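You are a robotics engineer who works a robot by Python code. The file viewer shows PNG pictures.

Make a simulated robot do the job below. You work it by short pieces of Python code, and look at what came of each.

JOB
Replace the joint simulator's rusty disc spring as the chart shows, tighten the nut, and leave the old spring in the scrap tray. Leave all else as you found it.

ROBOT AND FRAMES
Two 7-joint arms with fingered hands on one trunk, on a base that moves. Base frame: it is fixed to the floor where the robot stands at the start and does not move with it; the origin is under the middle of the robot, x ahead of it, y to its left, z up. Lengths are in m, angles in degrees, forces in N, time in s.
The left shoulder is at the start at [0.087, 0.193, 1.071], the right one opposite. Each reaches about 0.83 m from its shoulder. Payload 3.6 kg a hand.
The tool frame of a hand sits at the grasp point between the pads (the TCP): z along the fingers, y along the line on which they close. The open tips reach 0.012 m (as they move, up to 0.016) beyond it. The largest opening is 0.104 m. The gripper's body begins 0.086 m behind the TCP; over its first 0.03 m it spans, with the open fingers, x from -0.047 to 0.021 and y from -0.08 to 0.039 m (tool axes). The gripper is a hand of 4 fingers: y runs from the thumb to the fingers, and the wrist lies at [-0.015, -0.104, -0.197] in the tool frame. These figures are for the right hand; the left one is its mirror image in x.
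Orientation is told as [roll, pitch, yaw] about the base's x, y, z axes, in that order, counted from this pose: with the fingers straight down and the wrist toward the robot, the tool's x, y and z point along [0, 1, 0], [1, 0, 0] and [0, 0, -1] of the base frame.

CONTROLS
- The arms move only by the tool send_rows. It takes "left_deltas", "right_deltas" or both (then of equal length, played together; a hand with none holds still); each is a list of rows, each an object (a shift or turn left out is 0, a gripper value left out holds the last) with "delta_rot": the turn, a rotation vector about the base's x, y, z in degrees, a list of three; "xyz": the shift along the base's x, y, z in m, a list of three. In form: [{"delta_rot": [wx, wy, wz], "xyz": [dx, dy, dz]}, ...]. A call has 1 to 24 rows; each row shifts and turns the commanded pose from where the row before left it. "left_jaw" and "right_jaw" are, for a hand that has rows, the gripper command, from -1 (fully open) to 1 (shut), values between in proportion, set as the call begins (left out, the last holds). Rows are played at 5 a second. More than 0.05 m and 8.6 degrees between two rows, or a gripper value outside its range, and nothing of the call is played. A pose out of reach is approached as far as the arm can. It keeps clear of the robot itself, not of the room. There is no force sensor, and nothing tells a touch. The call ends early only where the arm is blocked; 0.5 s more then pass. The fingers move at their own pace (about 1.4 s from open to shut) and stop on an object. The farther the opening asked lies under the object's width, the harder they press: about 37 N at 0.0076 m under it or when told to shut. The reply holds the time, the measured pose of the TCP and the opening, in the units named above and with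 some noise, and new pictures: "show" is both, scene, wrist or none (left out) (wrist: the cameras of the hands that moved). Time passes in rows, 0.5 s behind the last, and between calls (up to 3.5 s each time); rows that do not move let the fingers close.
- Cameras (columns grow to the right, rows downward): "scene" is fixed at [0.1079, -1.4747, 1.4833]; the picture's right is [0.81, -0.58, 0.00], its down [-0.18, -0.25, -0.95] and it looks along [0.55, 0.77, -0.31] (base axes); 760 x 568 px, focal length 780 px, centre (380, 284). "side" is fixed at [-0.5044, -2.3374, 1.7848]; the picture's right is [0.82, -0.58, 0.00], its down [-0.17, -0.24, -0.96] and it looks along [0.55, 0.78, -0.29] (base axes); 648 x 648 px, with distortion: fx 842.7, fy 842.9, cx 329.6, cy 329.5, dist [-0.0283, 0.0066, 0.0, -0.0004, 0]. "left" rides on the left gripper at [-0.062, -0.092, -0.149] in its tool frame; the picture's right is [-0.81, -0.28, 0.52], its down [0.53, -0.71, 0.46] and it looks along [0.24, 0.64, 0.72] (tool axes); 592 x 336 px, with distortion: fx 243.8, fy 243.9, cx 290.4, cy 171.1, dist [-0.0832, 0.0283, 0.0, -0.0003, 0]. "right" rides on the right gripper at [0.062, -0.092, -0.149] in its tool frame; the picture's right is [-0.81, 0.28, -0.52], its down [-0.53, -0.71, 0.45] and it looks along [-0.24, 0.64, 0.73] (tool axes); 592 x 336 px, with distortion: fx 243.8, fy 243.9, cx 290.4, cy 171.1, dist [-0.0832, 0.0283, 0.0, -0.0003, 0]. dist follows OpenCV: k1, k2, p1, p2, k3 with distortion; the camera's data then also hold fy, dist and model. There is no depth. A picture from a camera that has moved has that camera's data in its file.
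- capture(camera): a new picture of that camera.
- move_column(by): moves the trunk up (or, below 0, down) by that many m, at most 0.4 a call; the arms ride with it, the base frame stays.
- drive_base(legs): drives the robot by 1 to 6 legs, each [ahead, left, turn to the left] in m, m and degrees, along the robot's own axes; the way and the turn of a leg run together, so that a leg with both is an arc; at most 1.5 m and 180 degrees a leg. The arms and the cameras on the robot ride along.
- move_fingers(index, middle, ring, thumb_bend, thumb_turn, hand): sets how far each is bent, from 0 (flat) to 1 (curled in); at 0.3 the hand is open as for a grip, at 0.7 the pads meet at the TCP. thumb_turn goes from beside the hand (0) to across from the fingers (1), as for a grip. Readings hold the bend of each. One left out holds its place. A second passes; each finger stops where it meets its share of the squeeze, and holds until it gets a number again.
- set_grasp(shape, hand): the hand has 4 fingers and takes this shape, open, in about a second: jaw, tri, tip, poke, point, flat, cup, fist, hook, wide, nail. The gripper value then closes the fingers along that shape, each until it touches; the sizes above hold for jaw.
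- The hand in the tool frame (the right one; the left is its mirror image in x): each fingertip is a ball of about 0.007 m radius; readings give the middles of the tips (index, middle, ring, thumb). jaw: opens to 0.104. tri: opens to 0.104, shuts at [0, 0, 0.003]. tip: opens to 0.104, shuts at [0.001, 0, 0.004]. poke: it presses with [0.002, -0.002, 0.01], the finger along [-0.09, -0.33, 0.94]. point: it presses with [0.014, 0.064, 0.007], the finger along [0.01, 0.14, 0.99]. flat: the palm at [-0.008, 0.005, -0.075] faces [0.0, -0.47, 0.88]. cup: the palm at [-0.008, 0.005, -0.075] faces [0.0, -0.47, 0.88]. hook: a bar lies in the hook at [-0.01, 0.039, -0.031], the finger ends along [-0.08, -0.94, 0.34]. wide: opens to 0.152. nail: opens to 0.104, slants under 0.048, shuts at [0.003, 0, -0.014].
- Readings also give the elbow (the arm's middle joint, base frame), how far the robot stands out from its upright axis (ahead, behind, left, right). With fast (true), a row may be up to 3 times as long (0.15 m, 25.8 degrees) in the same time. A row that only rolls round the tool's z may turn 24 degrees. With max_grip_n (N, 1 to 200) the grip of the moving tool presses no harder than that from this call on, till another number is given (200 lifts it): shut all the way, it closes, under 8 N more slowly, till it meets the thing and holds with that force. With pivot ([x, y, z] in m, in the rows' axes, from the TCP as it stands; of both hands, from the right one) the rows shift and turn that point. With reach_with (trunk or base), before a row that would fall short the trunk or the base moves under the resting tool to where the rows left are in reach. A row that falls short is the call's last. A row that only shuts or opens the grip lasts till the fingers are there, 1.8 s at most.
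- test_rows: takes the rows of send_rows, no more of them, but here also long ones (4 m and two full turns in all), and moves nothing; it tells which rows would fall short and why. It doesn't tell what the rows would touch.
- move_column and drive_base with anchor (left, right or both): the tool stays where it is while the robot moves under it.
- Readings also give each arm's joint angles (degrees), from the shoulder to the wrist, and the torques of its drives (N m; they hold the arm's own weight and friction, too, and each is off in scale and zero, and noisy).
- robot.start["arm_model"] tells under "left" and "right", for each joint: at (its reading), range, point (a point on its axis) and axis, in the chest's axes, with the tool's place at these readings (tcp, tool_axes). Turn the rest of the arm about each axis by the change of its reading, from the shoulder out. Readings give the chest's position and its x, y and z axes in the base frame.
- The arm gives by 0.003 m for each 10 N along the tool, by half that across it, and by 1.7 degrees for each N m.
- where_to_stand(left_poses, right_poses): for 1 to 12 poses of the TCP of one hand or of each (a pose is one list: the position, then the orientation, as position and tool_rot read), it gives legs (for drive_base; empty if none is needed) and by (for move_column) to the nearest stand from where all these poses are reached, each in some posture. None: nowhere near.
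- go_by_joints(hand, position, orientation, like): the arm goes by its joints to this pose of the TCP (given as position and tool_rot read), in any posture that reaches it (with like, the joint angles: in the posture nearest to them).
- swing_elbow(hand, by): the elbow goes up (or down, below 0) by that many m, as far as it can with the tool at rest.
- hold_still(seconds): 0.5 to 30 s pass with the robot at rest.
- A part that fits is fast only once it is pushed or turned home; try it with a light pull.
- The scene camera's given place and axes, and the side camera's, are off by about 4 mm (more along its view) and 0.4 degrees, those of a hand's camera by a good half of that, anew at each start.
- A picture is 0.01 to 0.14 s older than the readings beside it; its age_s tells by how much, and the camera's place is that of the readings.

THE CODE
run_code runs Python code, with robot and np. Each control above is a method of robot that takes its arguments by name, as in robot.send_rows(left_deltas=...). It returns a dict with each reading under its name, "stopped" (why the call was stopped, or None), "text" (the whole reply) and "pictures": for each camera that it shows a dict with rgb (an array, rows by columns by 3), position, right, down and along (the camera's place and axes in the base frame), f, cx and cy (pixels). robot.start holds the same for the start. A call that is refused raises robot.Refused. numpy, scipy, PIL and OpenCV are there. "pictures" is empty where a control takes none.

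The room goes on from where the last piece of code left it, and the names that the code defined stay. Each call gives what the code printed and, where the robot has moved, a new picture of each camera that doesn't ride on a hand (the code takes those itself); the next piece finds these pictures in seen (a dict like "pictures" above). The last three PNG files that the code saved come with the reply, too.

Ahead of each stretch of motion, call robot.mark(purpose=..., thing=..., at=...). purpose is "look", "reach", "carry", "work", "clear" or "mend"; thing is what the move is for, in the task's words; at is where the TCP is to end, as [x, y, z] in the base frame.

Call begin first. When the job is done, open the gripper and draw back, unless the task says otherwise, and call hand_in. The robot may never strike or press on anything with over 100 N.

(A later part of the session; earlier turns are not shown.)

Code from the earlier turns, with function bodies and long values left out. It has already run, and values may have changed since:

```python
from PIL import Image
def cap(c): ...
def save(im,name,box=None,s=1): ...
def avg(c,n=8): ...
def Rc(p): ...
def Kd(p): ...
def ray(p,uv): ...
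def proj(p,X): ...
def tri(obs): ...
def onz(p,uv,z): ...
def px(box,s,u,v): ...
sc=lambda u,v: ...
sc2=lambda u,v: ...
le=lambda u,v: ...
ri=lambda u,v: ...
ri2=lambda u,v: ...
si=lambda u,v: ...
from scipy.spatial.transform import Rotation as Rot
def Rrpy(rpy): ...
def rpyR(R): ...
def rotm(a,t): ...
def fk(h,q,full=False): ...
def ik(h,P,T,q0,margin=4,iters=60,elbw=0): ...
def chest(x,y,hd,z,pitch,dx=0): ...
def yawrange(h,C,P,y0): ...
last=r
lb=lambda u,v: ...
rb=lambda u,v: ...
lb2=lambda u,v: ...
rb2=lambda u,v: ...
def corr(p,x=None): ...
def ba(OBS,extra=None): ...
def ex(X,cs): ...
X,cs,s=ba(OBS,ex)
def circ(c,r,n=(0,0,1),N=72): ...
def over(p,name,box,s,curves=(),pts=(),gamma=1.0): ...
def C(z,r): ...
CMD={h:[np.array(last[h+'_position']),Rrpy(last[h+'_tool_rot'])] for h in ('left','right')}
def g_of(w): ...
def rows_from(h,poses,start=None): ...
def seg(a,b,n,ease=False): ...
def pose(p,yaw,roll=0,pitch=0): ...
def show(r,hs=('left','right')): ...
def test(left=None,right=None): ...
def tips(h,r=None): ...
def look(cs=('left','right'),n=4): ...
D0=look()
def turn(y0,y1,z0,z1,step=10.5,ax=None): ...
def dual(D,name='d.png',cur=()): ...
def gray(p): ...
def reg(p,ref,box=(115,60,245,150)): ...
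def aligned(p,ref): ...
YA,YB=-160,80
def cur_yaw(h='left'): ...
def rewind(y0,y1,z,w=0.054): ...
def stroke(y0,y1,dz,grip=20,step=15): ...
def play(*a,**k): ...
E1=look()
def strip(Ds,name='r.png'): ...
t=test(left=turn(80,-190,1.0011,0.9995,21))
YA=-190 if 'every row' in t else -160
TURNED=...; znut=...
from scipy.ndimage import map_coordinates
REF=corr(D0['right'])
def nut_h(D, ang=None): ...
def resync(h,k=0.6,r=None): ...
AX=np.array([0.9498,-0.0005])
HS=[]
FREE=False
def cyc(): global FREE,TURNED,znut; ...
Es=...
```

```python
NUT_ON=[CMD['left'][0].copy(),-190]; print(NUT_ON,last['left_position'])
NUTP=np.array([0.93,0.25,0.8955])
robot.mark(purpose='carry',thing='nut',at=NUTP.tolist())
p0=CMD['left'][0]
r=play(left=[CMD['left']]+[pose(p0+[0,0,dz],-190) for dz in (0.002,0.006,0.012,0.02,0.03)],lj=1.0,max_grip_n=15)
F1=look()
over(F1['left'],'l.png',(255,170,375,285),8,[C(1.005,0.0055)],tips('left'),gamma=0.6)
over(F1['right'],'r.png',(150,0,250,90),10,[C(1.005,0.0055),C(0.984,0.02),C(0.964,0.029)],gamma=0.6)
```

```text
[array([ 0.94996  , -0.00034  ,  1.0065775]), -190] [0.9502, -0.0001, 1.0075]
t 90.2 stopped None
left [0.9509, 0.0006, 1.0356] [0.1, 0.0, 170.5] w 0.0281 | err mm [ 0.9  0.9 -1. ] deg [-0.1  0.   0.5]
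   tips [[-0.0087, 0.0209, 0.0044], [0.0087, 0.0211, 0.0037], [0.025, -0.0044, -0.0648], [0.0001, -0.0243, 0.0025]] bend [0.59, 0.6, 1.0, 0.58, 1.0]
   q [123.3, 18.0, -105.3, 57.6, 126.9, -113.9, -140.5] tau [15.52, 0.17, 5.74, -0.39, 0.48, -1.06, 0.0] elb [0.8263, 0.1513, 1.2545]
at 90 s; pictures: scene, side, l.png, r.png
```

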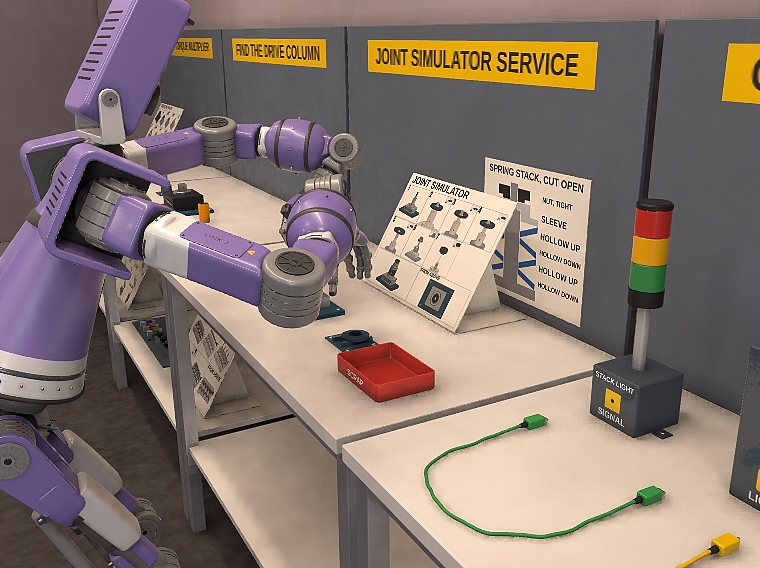

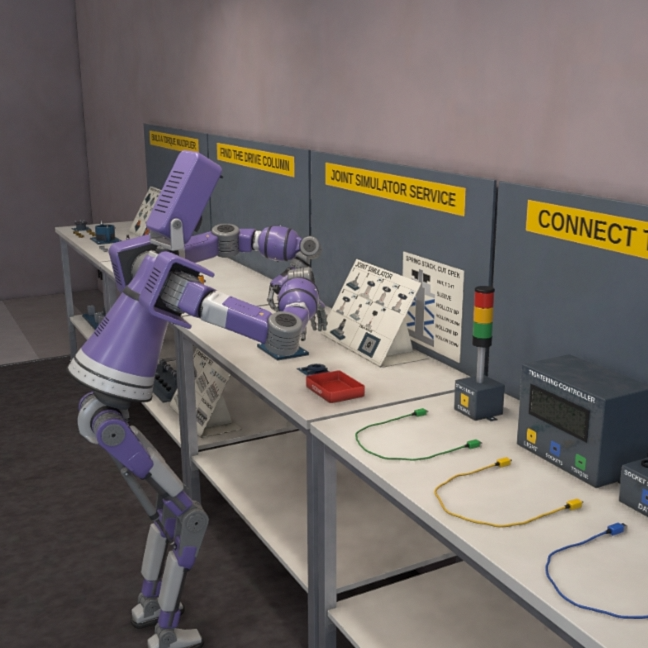

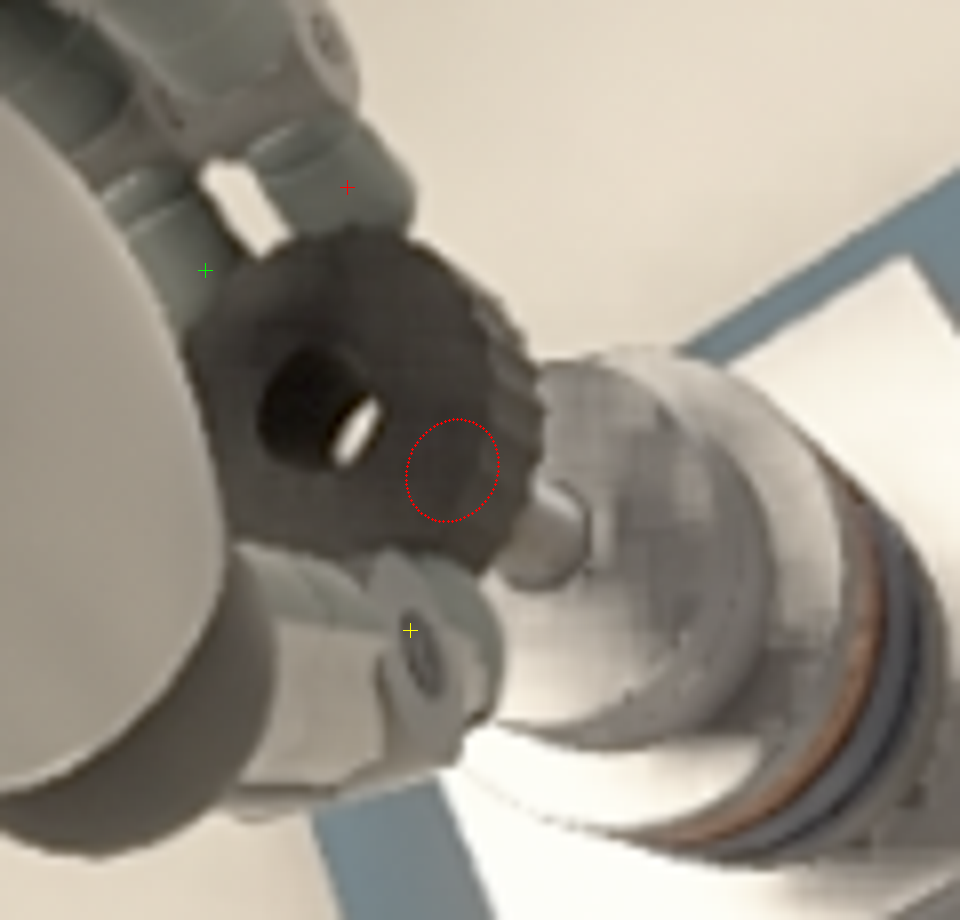

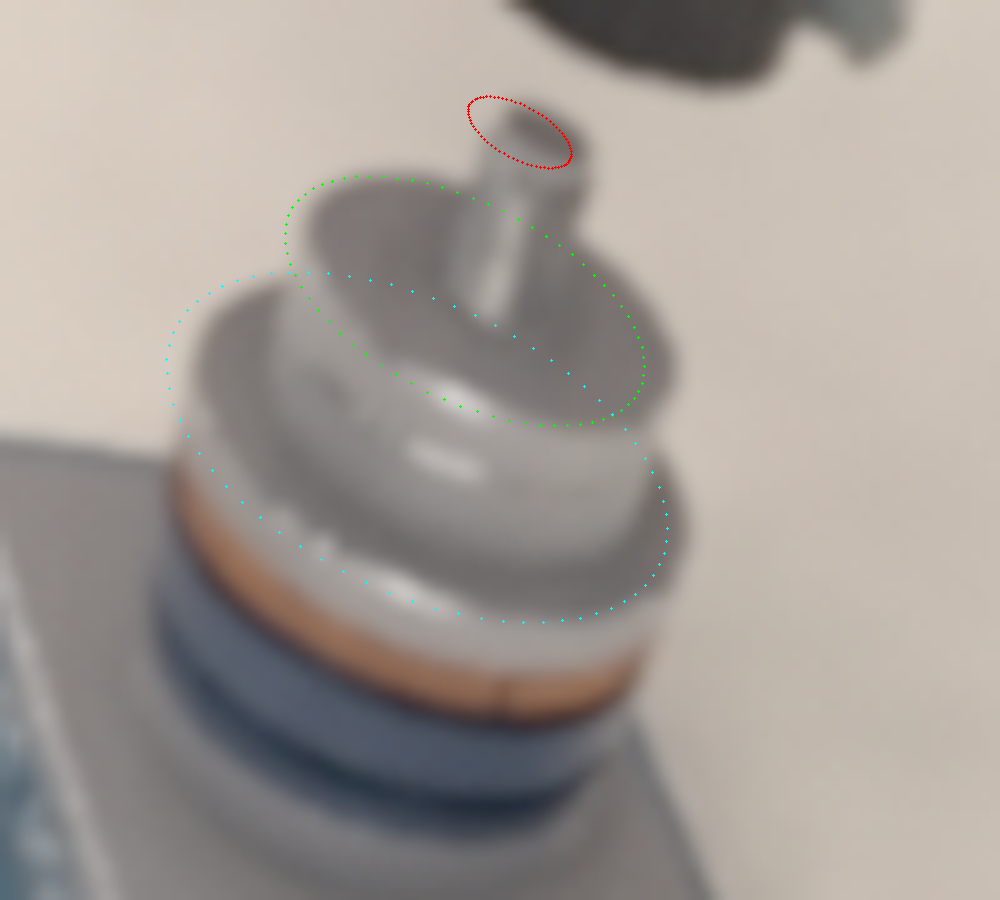

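```python
def ss(t): t=np.clip(t,0,1); return t*t*(3-2*t)
def bez(ctrl,t):
    c=[np.array(x,float) for x in ctrl]
    while len(c)>1: c=[a*(1-t)+b*t for a,b in zip(c[:-1],c[1:])]
    return c[0]
def path(h,ctrl,R1,n,rot=(0,0.85),start=None,rv=None):
    P0,Ra=start or CMD[h]
    rv=Rot.from_matrix(R1@Ra.T).as_rotvec() if rv is None else np.radians(rv)
    tt=np.linspace(0,1,400); cv=np.array([bez([P0]+list(ctrl),t) for t in tt]); s=np.r_[0,np.cumsum(np.linalg.norm(np.diff(cv,axis=0),axis=1))]
    out=[]
    for i in range(1,n+1):
        t=i/n; u=0.25*t+0.75*ss(t); p=np.array([np.interp(u*s[-1],s,cv[:,k]) for k in range(3)])
        a=np.clip((t-rot[0])/(rot[1]-rot[0]),0,1); a=0.7*a+0.3*ss(a)
        out.append([p,Rot.from_rotvec(rv*a).as_matrix()@Ra])
    return out
def chk(h,L):
    rw=rows_from(h,L); print('max step',round(max(np.linalg.norm(x['xyz']) for x in rw),4),round(max(np.linalg.norm(x['delta_rot']) for x in rw),2),len(rw))
YN=-70
L=path('left',[[0.95,0.12,1.05],[0.93,0.25,1.02],NUTP+[0,0,0.012]],Rrpy([0,0,YN]),20)+[pose(NUTP+[0,0,dz],YN) for dz in (0.007,0.003,0.001,0)]
chk('left',L); t=test(left=L)
if 'every row' in t:
    r=play(left=L); F2=look(['left'])
    over(F2['left'],'l.png',(255,170,375,285),8,[],tips('left'),gamma=0.6)
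```

```text
max step 0.022 8.11 24
every row is in reach
left fingertips at the last pose, as now bent (base frame): [[0.929, 0.227, 0.892], [0.946, 0.233, 0.892], [0.951, 0.263, 0.961], [0.922, 0.272, 0.893]]
t 95.1 stopped None
left [0.9287, 0.2495, 0.8943] [-0.1, -0.1, -69.9] w 0.0286 | err mm [-1.3 -0.5 -1.2] deg [-0.1  0.1  0.1]
   tips [[-0.0096, 0.0205, 0.0038], [0.0087, 0.0211, 0.0037], [0.0248, -0.004, -0.0662], [0.0001, -0.0243, 0.0025]] bend [0.59, 0.6, 1.0, 0.58, 1.0]
   q [120.0, 78.5, -118.6, 90.0, 130.0, -48.8, -72.8] tau [7.53, -1.41, 6.73, 0.65, 0.54, 0.2, -0.01] elb [0.6459, 0.4107, 1.2039]
at 95 s; pictures: scene, side, l.png
```

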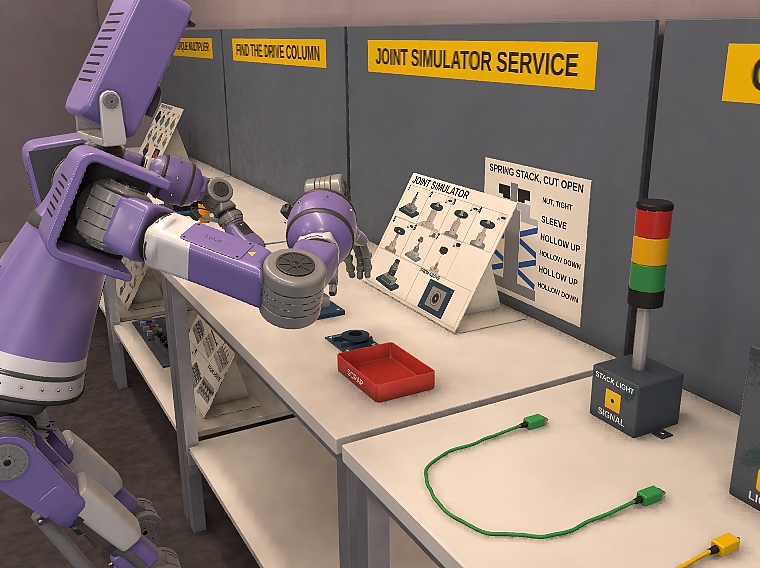

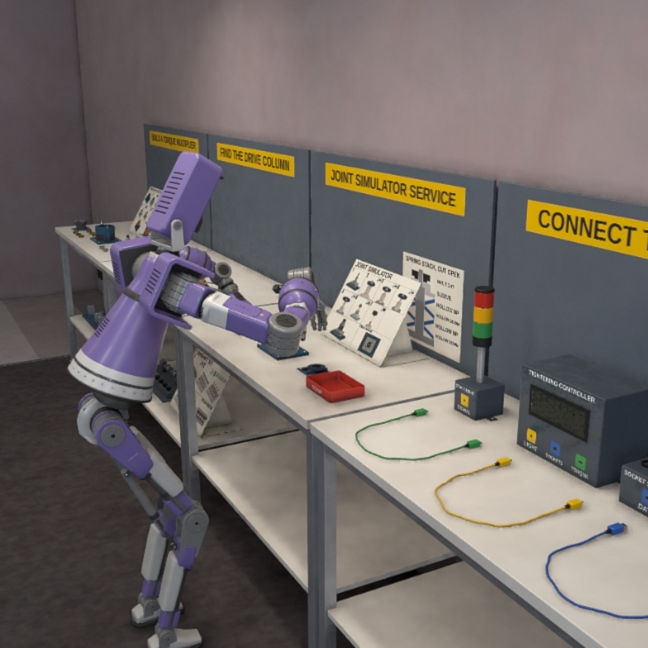

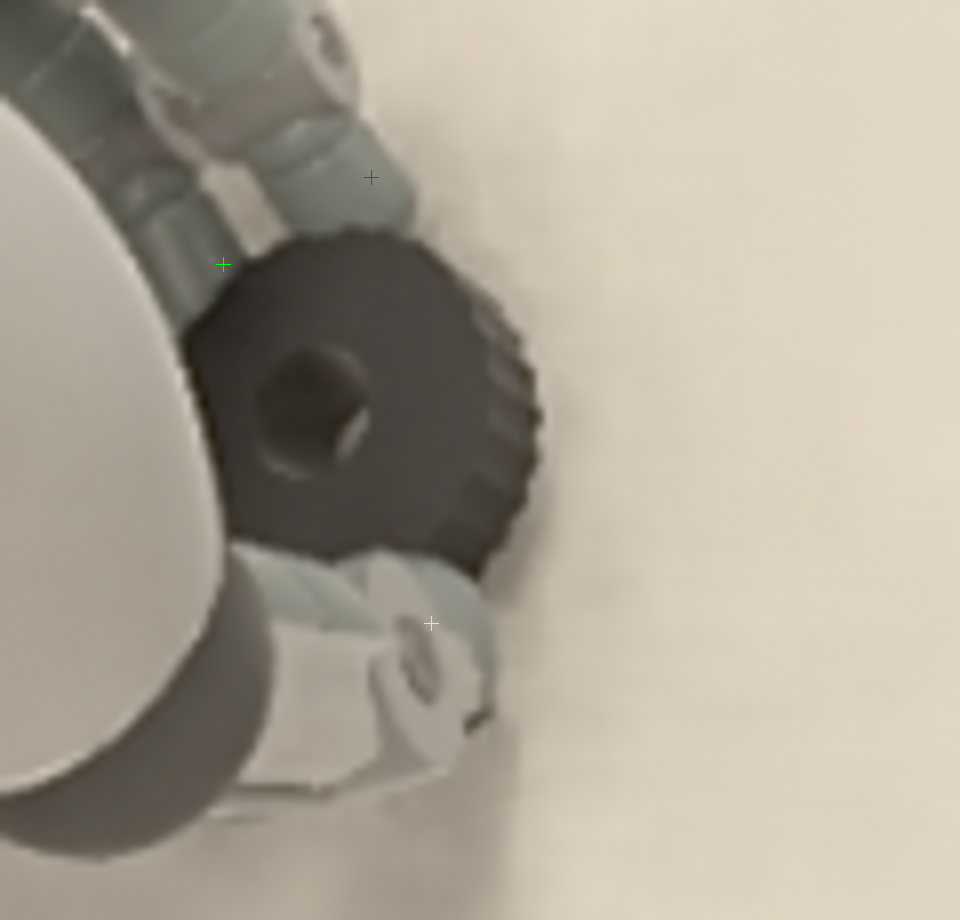

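```python
robot.mark(purpose='clear',thing='nut',at=[0.93,0.25,0.93])
r=play(left=[CMD['left']]+[pose(NUTP+[0,0,dz],YN) for dz in (0.004,0.014,0.03)],lj=g_of(0.062),quiet=True)
F3=look(['left'])
SL=np.array([AX[0],AX[1],0.982])
robot.mark(purpose='reach',thing='sleeve',at=SL.tolist())
L=path('left',[[0.93,0.23,1.06],[AX[0],AX[1]+0.02,1.09],[AX[0],AX[1],1.02]],Rrpy([0,0,YN]),15)+[pose(SL+[0,0,dz],YN) for dz in (0.028,0.018,0.009,0.003,0)]
chk('left',L); print(np.array([p[0] for p in L]).round(3))
r=play(left=L); F4=look()
over(F3['left'],'l0.png',(255,170,375,285),8,[],gamma=0.6)
dual(F4,'d.png')
```

```text
max step 0.03 0.0 20
[[ 0.93   0.248  0.934]
 [ 0.93   0.245  0.948]
 [ 0.931  0.237  0.965]
 [ 0.932  0.225  0.985]
 [ 0.933  0.208  1.004]
 [ 0.935  0.186  1.022]
 [ 0.937  0.16   1.036]
 [ 0.939  0.133  1.047]
 [ 0.942  0.104  1.054]
 [ 0.944  0.076  1.057]
 [ 0.946  0.05   1.055]
 [ 0.948  0.028  1.049]
 [ 0.949  0.012  1.039]
 [ 0.95   0.003  1.028]
 [ 0.95  -0.     1.02 ]
 [ 0.95  -0.     1.01 ]
 [ 0.95  -0.     1.   ]
 [ 0.95  -0.     0.991]
 [ 0.95  -0.     0.985]
 [ 0.95  -0.     0.982]]
t 101.8 stopped None
left [0.951, -0.0006, 0.9829] [-0.1, -0.1, -69.9] w 0.0622 | err mm [ 1.2 -0.1  0.9] deg [-0.1  0.1  0.1]
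   tips [[-0.0086, 0.0377, 0.0037], [0.0087, 0.0378, 0.0043], [0.0244, -0.0071, -0.0563], [0.0001, -0.0388, 0.0035]] bend [0.46, 0.47, 0.95, 0.46, 0.99]
   q [130.6, 51.8, -116.7, 105.4, 107.7, -38.2, -18.7] tau [11.72, -0.88, 7.27, 0.46, 0.2, 0.8, 0.03] elb [0.7613, 0.3267, 1.2562]
at 102 s; pictures: scene, side, l0.png, d.png
```

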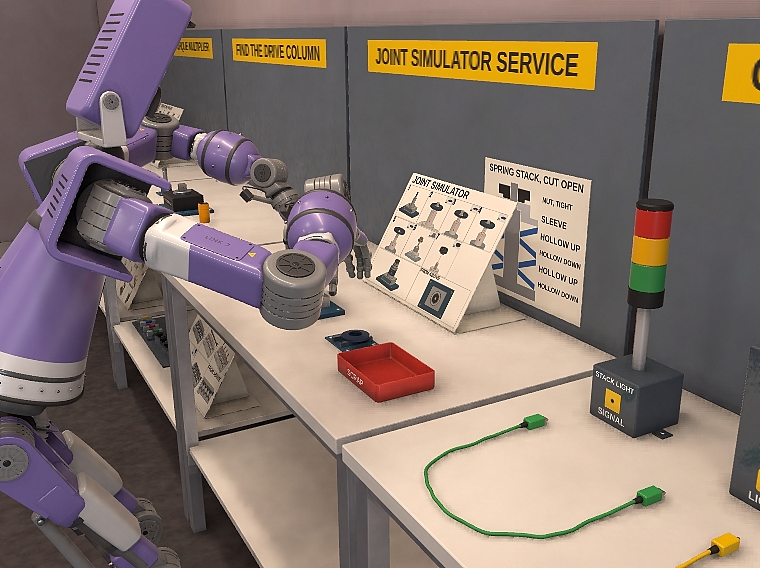

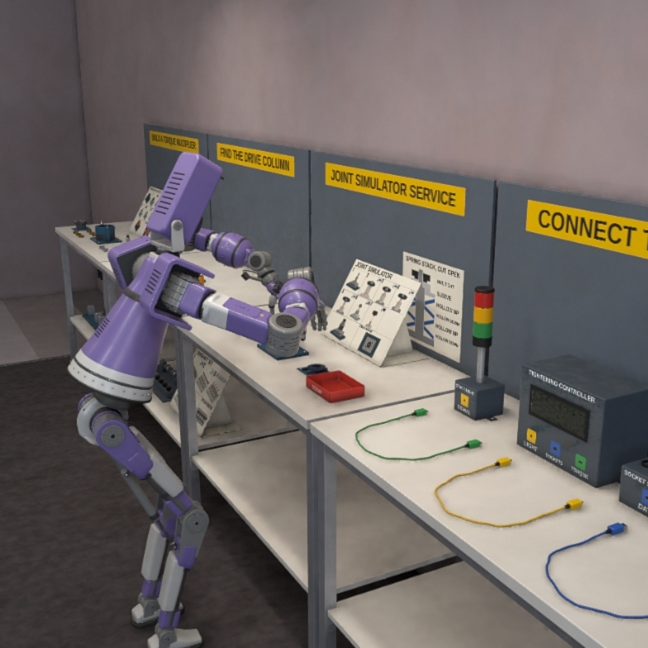

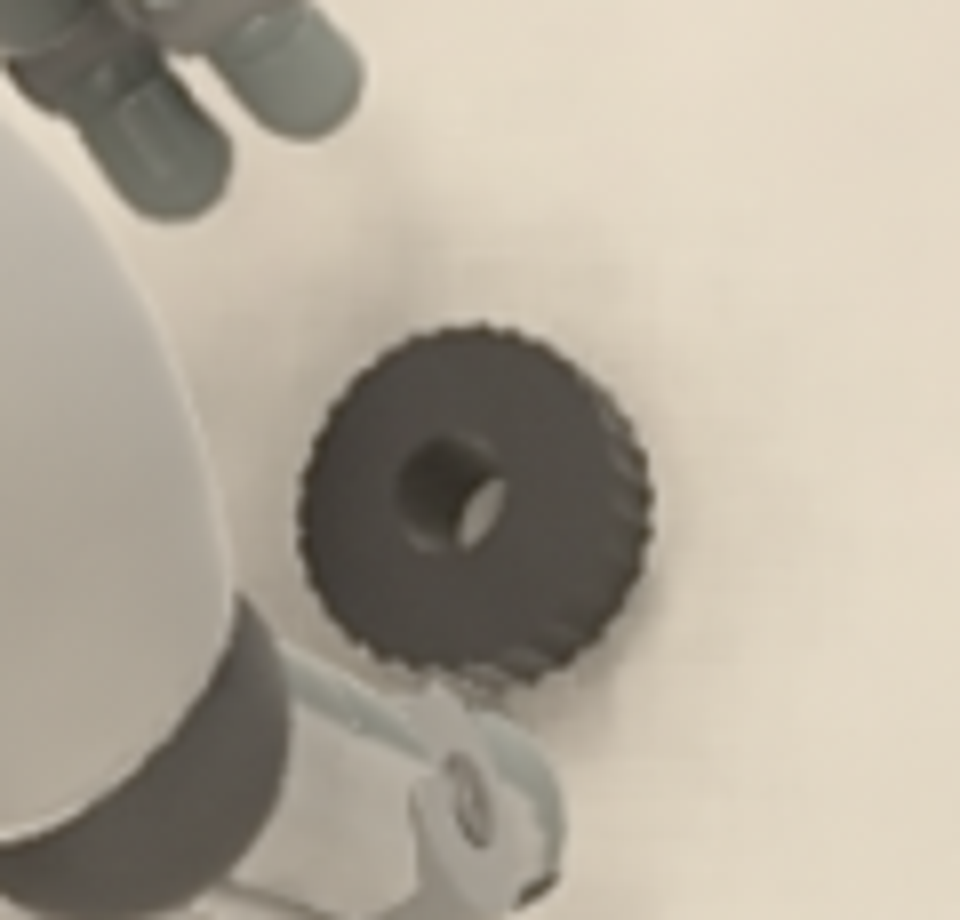

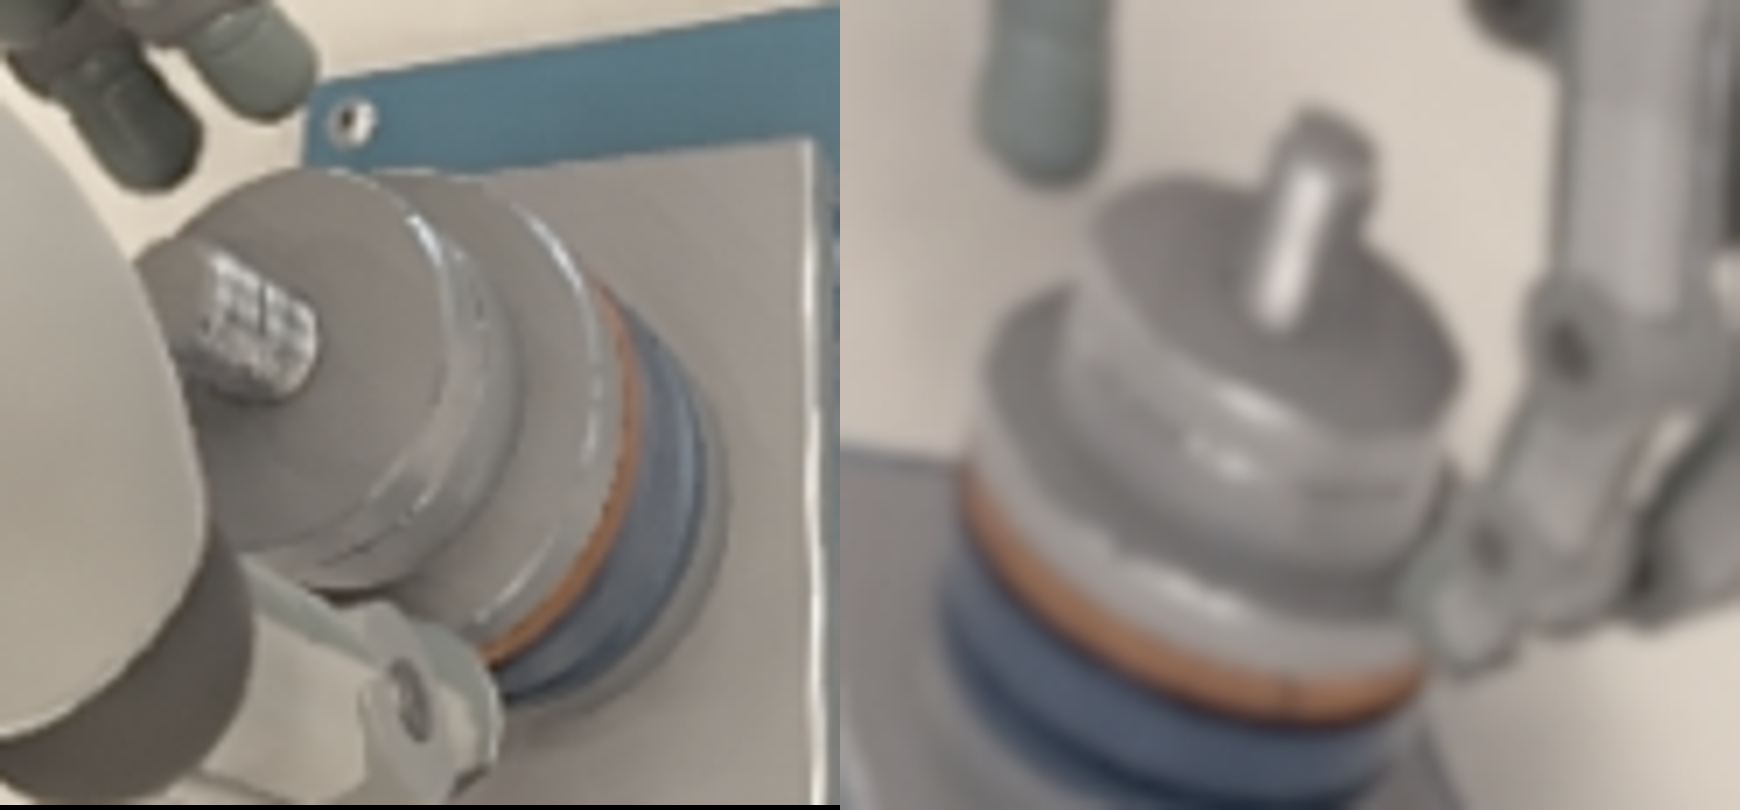

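```python
r=play(lj=1.0,max_grip_n=15); F5=look()
SLP=np.array([0.93,0.155,0.982-0.958+0.880+0.0005])
robot.mark(purpose='carry',thing='sleeve',at=SLP.tolist())
r=play(left=[pose(SL+[0,0,dz],YN) for dz in (0.002,0.006,0.011,0.017,0.024,0.032,0.041,0.05,0.058,0.062)]); F6=look()
dual(F5,'d0.png'); dual(F6,'d1.png')
```

```text
t 103.3 stopped None
left [0.9512, 0.0005, 0.982] [-0.1, 0.0, -69.9] w 0.0361 | err mm [1.4 1.  0. ] deg [-0.   0.1  0.1]
   tips [[-0.0092, 0.023, 0.0037], [0.0091, 0.0237, 0.0033], [0.025, -0.0071, -0.0569], [0.0001, -0.0274, 0.0033]] bend [0.58, 0.58, 0.96, 0.55, 1.0]
   q [130.5, 51.8, -116.7, 105.4, 107.7, -38.2, -18.7] tau [12.14, -0.84, 7.89, 0.28, 0.2, 0.97, 0.0] elb [0.7602, 0.3221, 1.2563]
t 105.8 stopped None
left [0.949, -0.0014, 1.0431] [-0.2, 0.0, -69.9] w 0.0334 | err mm [-0.8 -0.9 -0.9] deg [-0.1  0.2  0.1]
   tips [[-0.0092, 0.023, 0.0037], [0.0091, 0.0237, 0.0033], [0.0252, -0.0049, -0.0659], [0.0001, -0.0274, 0.0033]] bend [0.58, 0.58, 1.0, 0.55, 1.0]
   q [134.3, 52.6, -112.1, 105.5, 111.1, -45.6, -17.6] tau [13.52, -1.05, 9.22, -0.07, 0.4, 0.95, 0.05] elb [0.7491, 0.3273, 1.2785]
at 106 s; pictures: scene, side, d0.png, d1.png
```

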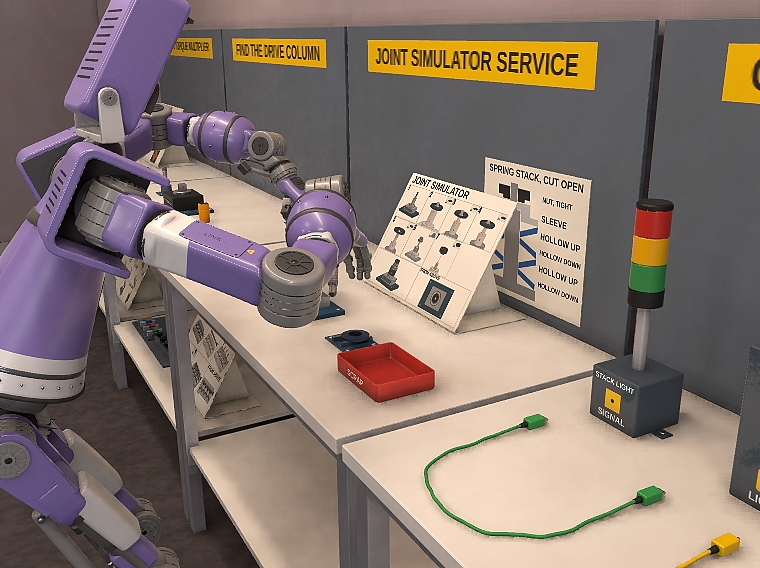

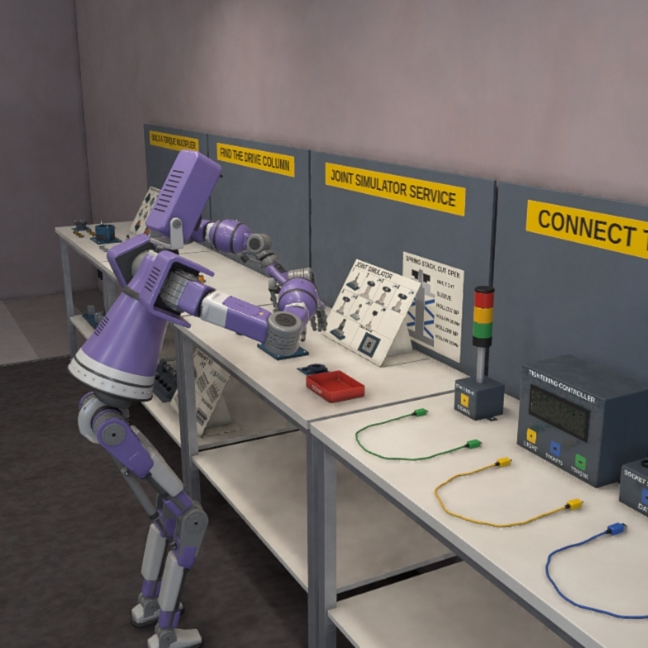

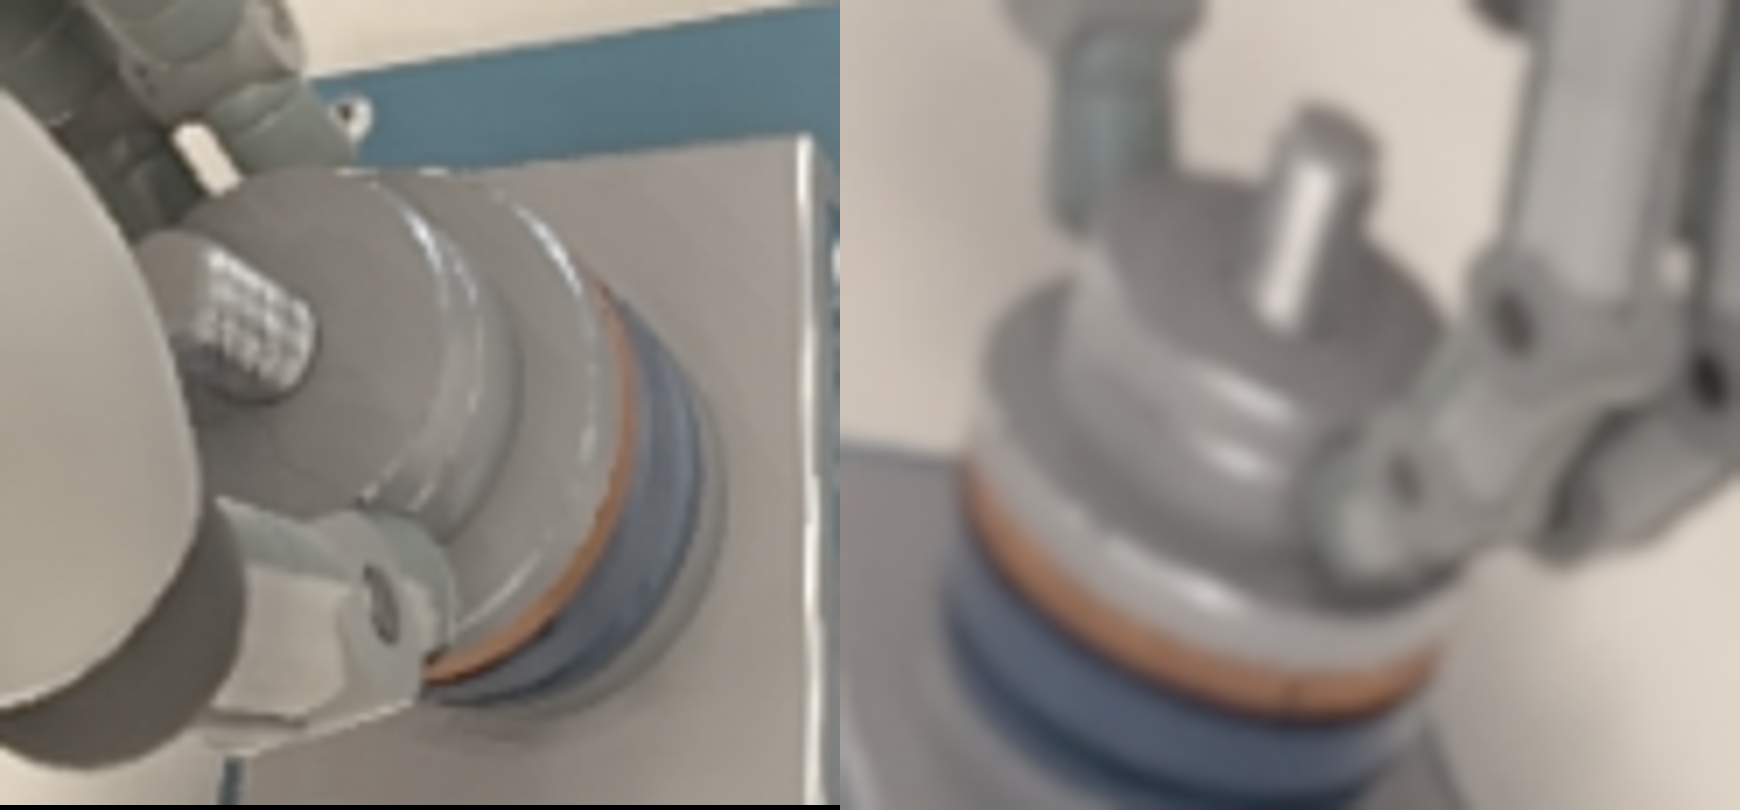

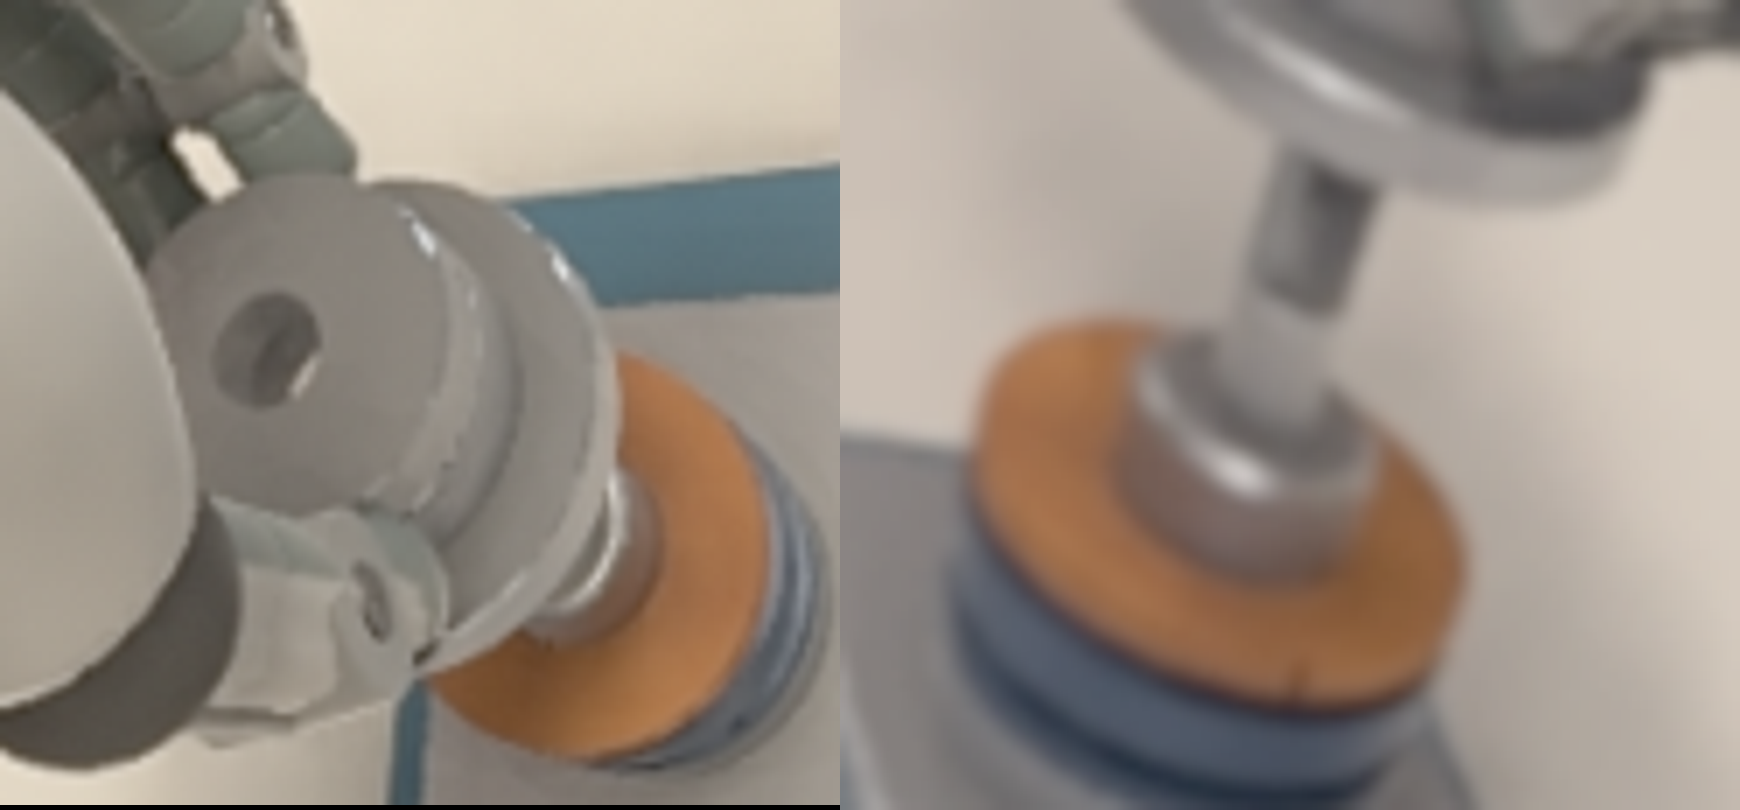

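```python
SLP=np.array([0.925,0.16,0.9048])
robot.mark(purpose='carry',thing='sleeve',at=SLP.tolist())
L=path('left',[[0.945,0.08,1.06],[SLP[0],SLP[1],1.04],SLP+[0,0,0.012]],Rrpy([0,0,YN]),13)+[pose(SLP+[0,0,dz],YN) for dz in (0.007,0.003,0.001,0)]
chk('left',L)
r=play(left=L); F7=look()
over(F7['left'],'l.png',(255,170,375,285),7,[],gamma=0.6)
ims=[over(F7['right'],None,(150,0,250,100),9,cv,gamma=0.7) for cv in ([],)]
Image.fromarray(np.hstack(ims)).save('r.png')
save(F7['left'],'l2.png',None,2)
```

```text
max step 0.026 0.0 17
t 109.4 stopped None
left [0.9253, 0.1596, 0.9052] [-0.1, -0.1, -69.9] w 0.0324 | err mm [ 0.3 -0.4  0.4] deg [-0.1  0.1  0.1]
   tips [[-0.0082, 0.023, 0.0035], [0.0096, 0.0232, 0.004], [0.0252, -0.0049, -0.0659], [0.0006, -0.0257, 0.0023]] bend [0.58, 0.58, 1.0, 0.55, 1.0]
   q [117.1, 73.7, -114.5, 102.0, 117.0, -40.8, -52.1] tau [9.0, 0.01, 7.79, 0.87, 0.72, 0.34, -0.02] elb [0.6674, 0.398, 1.2079]
at 109 s; pictures: scene, side, l.png, r.png, l2.png
```

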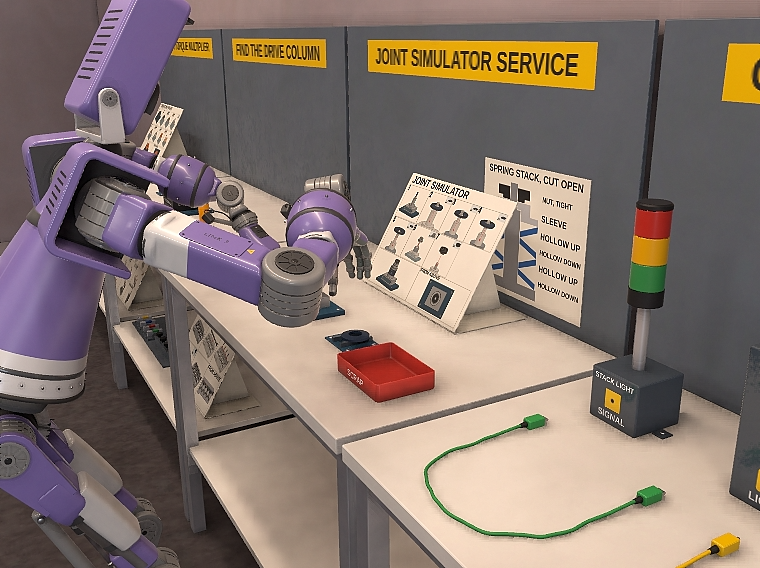

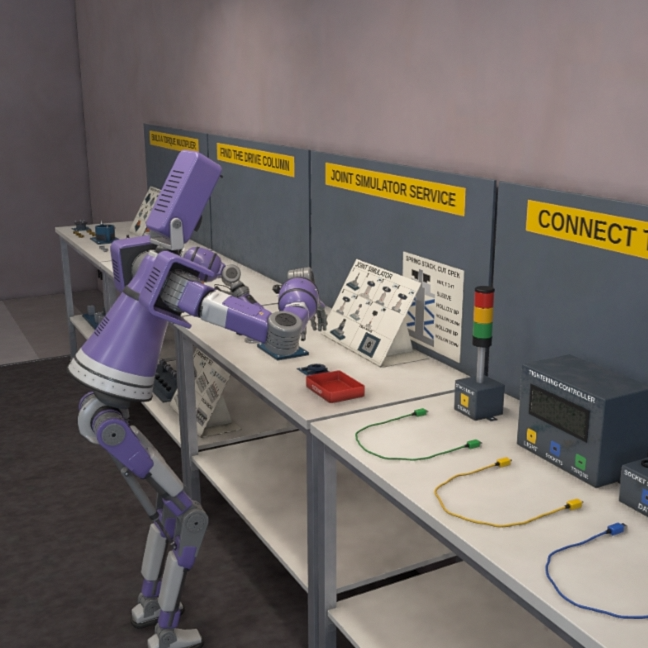

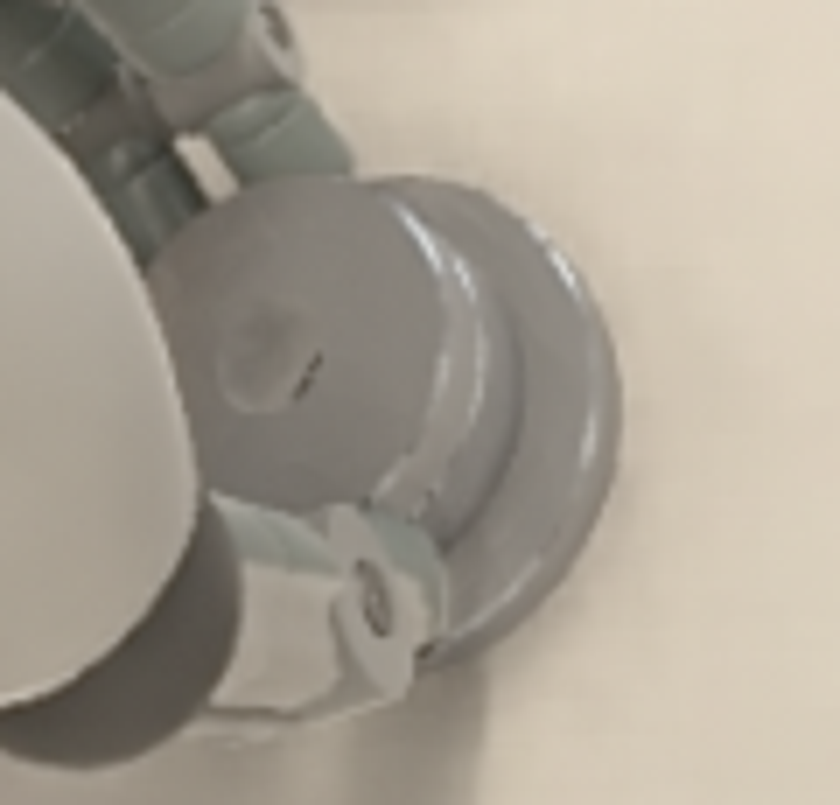

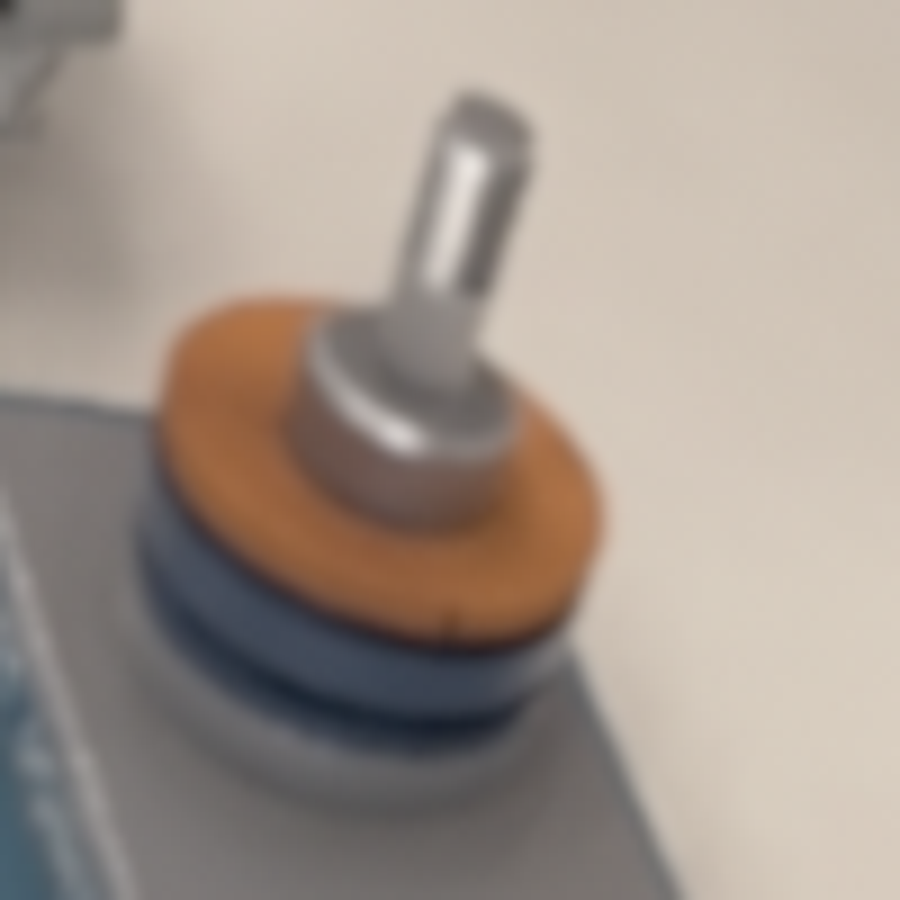

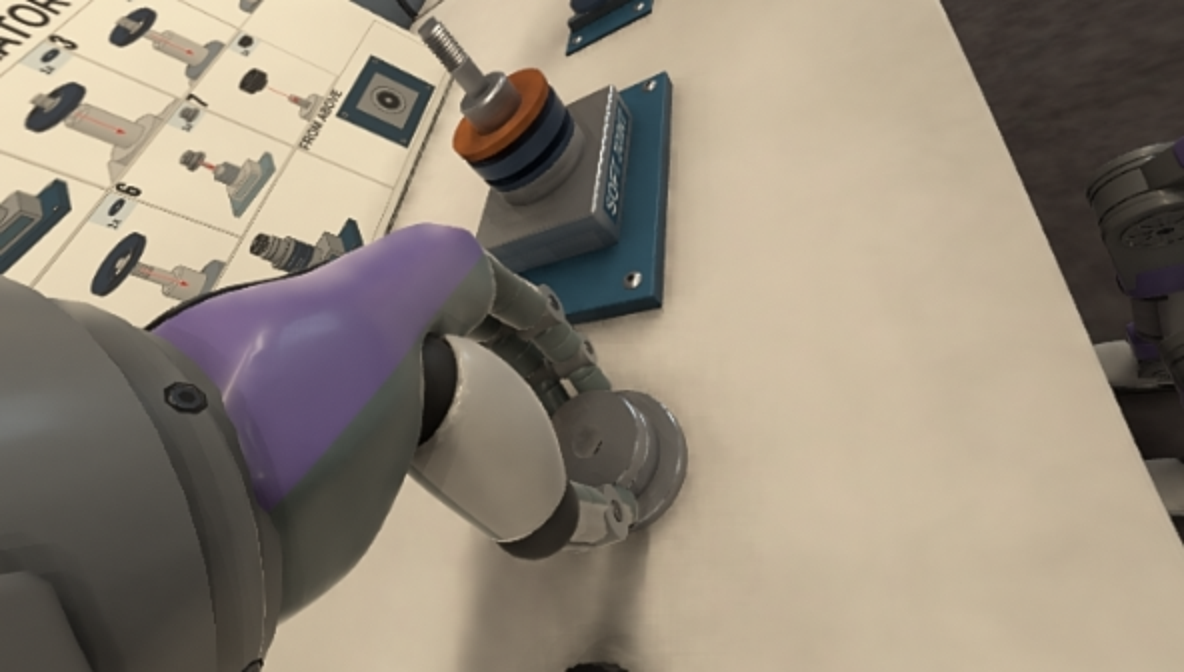

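```python
F7b=look(['left'],8)
p=F7b['left']
save(255*(p['rgb']/255)**0.7,'l.png',(200,0,340,160),8)
def Cx(z,r,c=None): 
    c=AX if c is None else c
    return circ([c[0],c[1],z],r)
over(p,'l2.png',(205,0,305,110),11,[Cx(0.958,0.028),Cx(0.954,0.028),Cx(0.945,0.028),Cx(0.970,0.0135),Cx(1.005,0.0055),Cx(0.9163,0.028)],[X['snl'],X['snr'],X['bnl'],X['bnr']],gamma=0.7)
```

```text
at 109 s; pictures: l.png, l2.png
```

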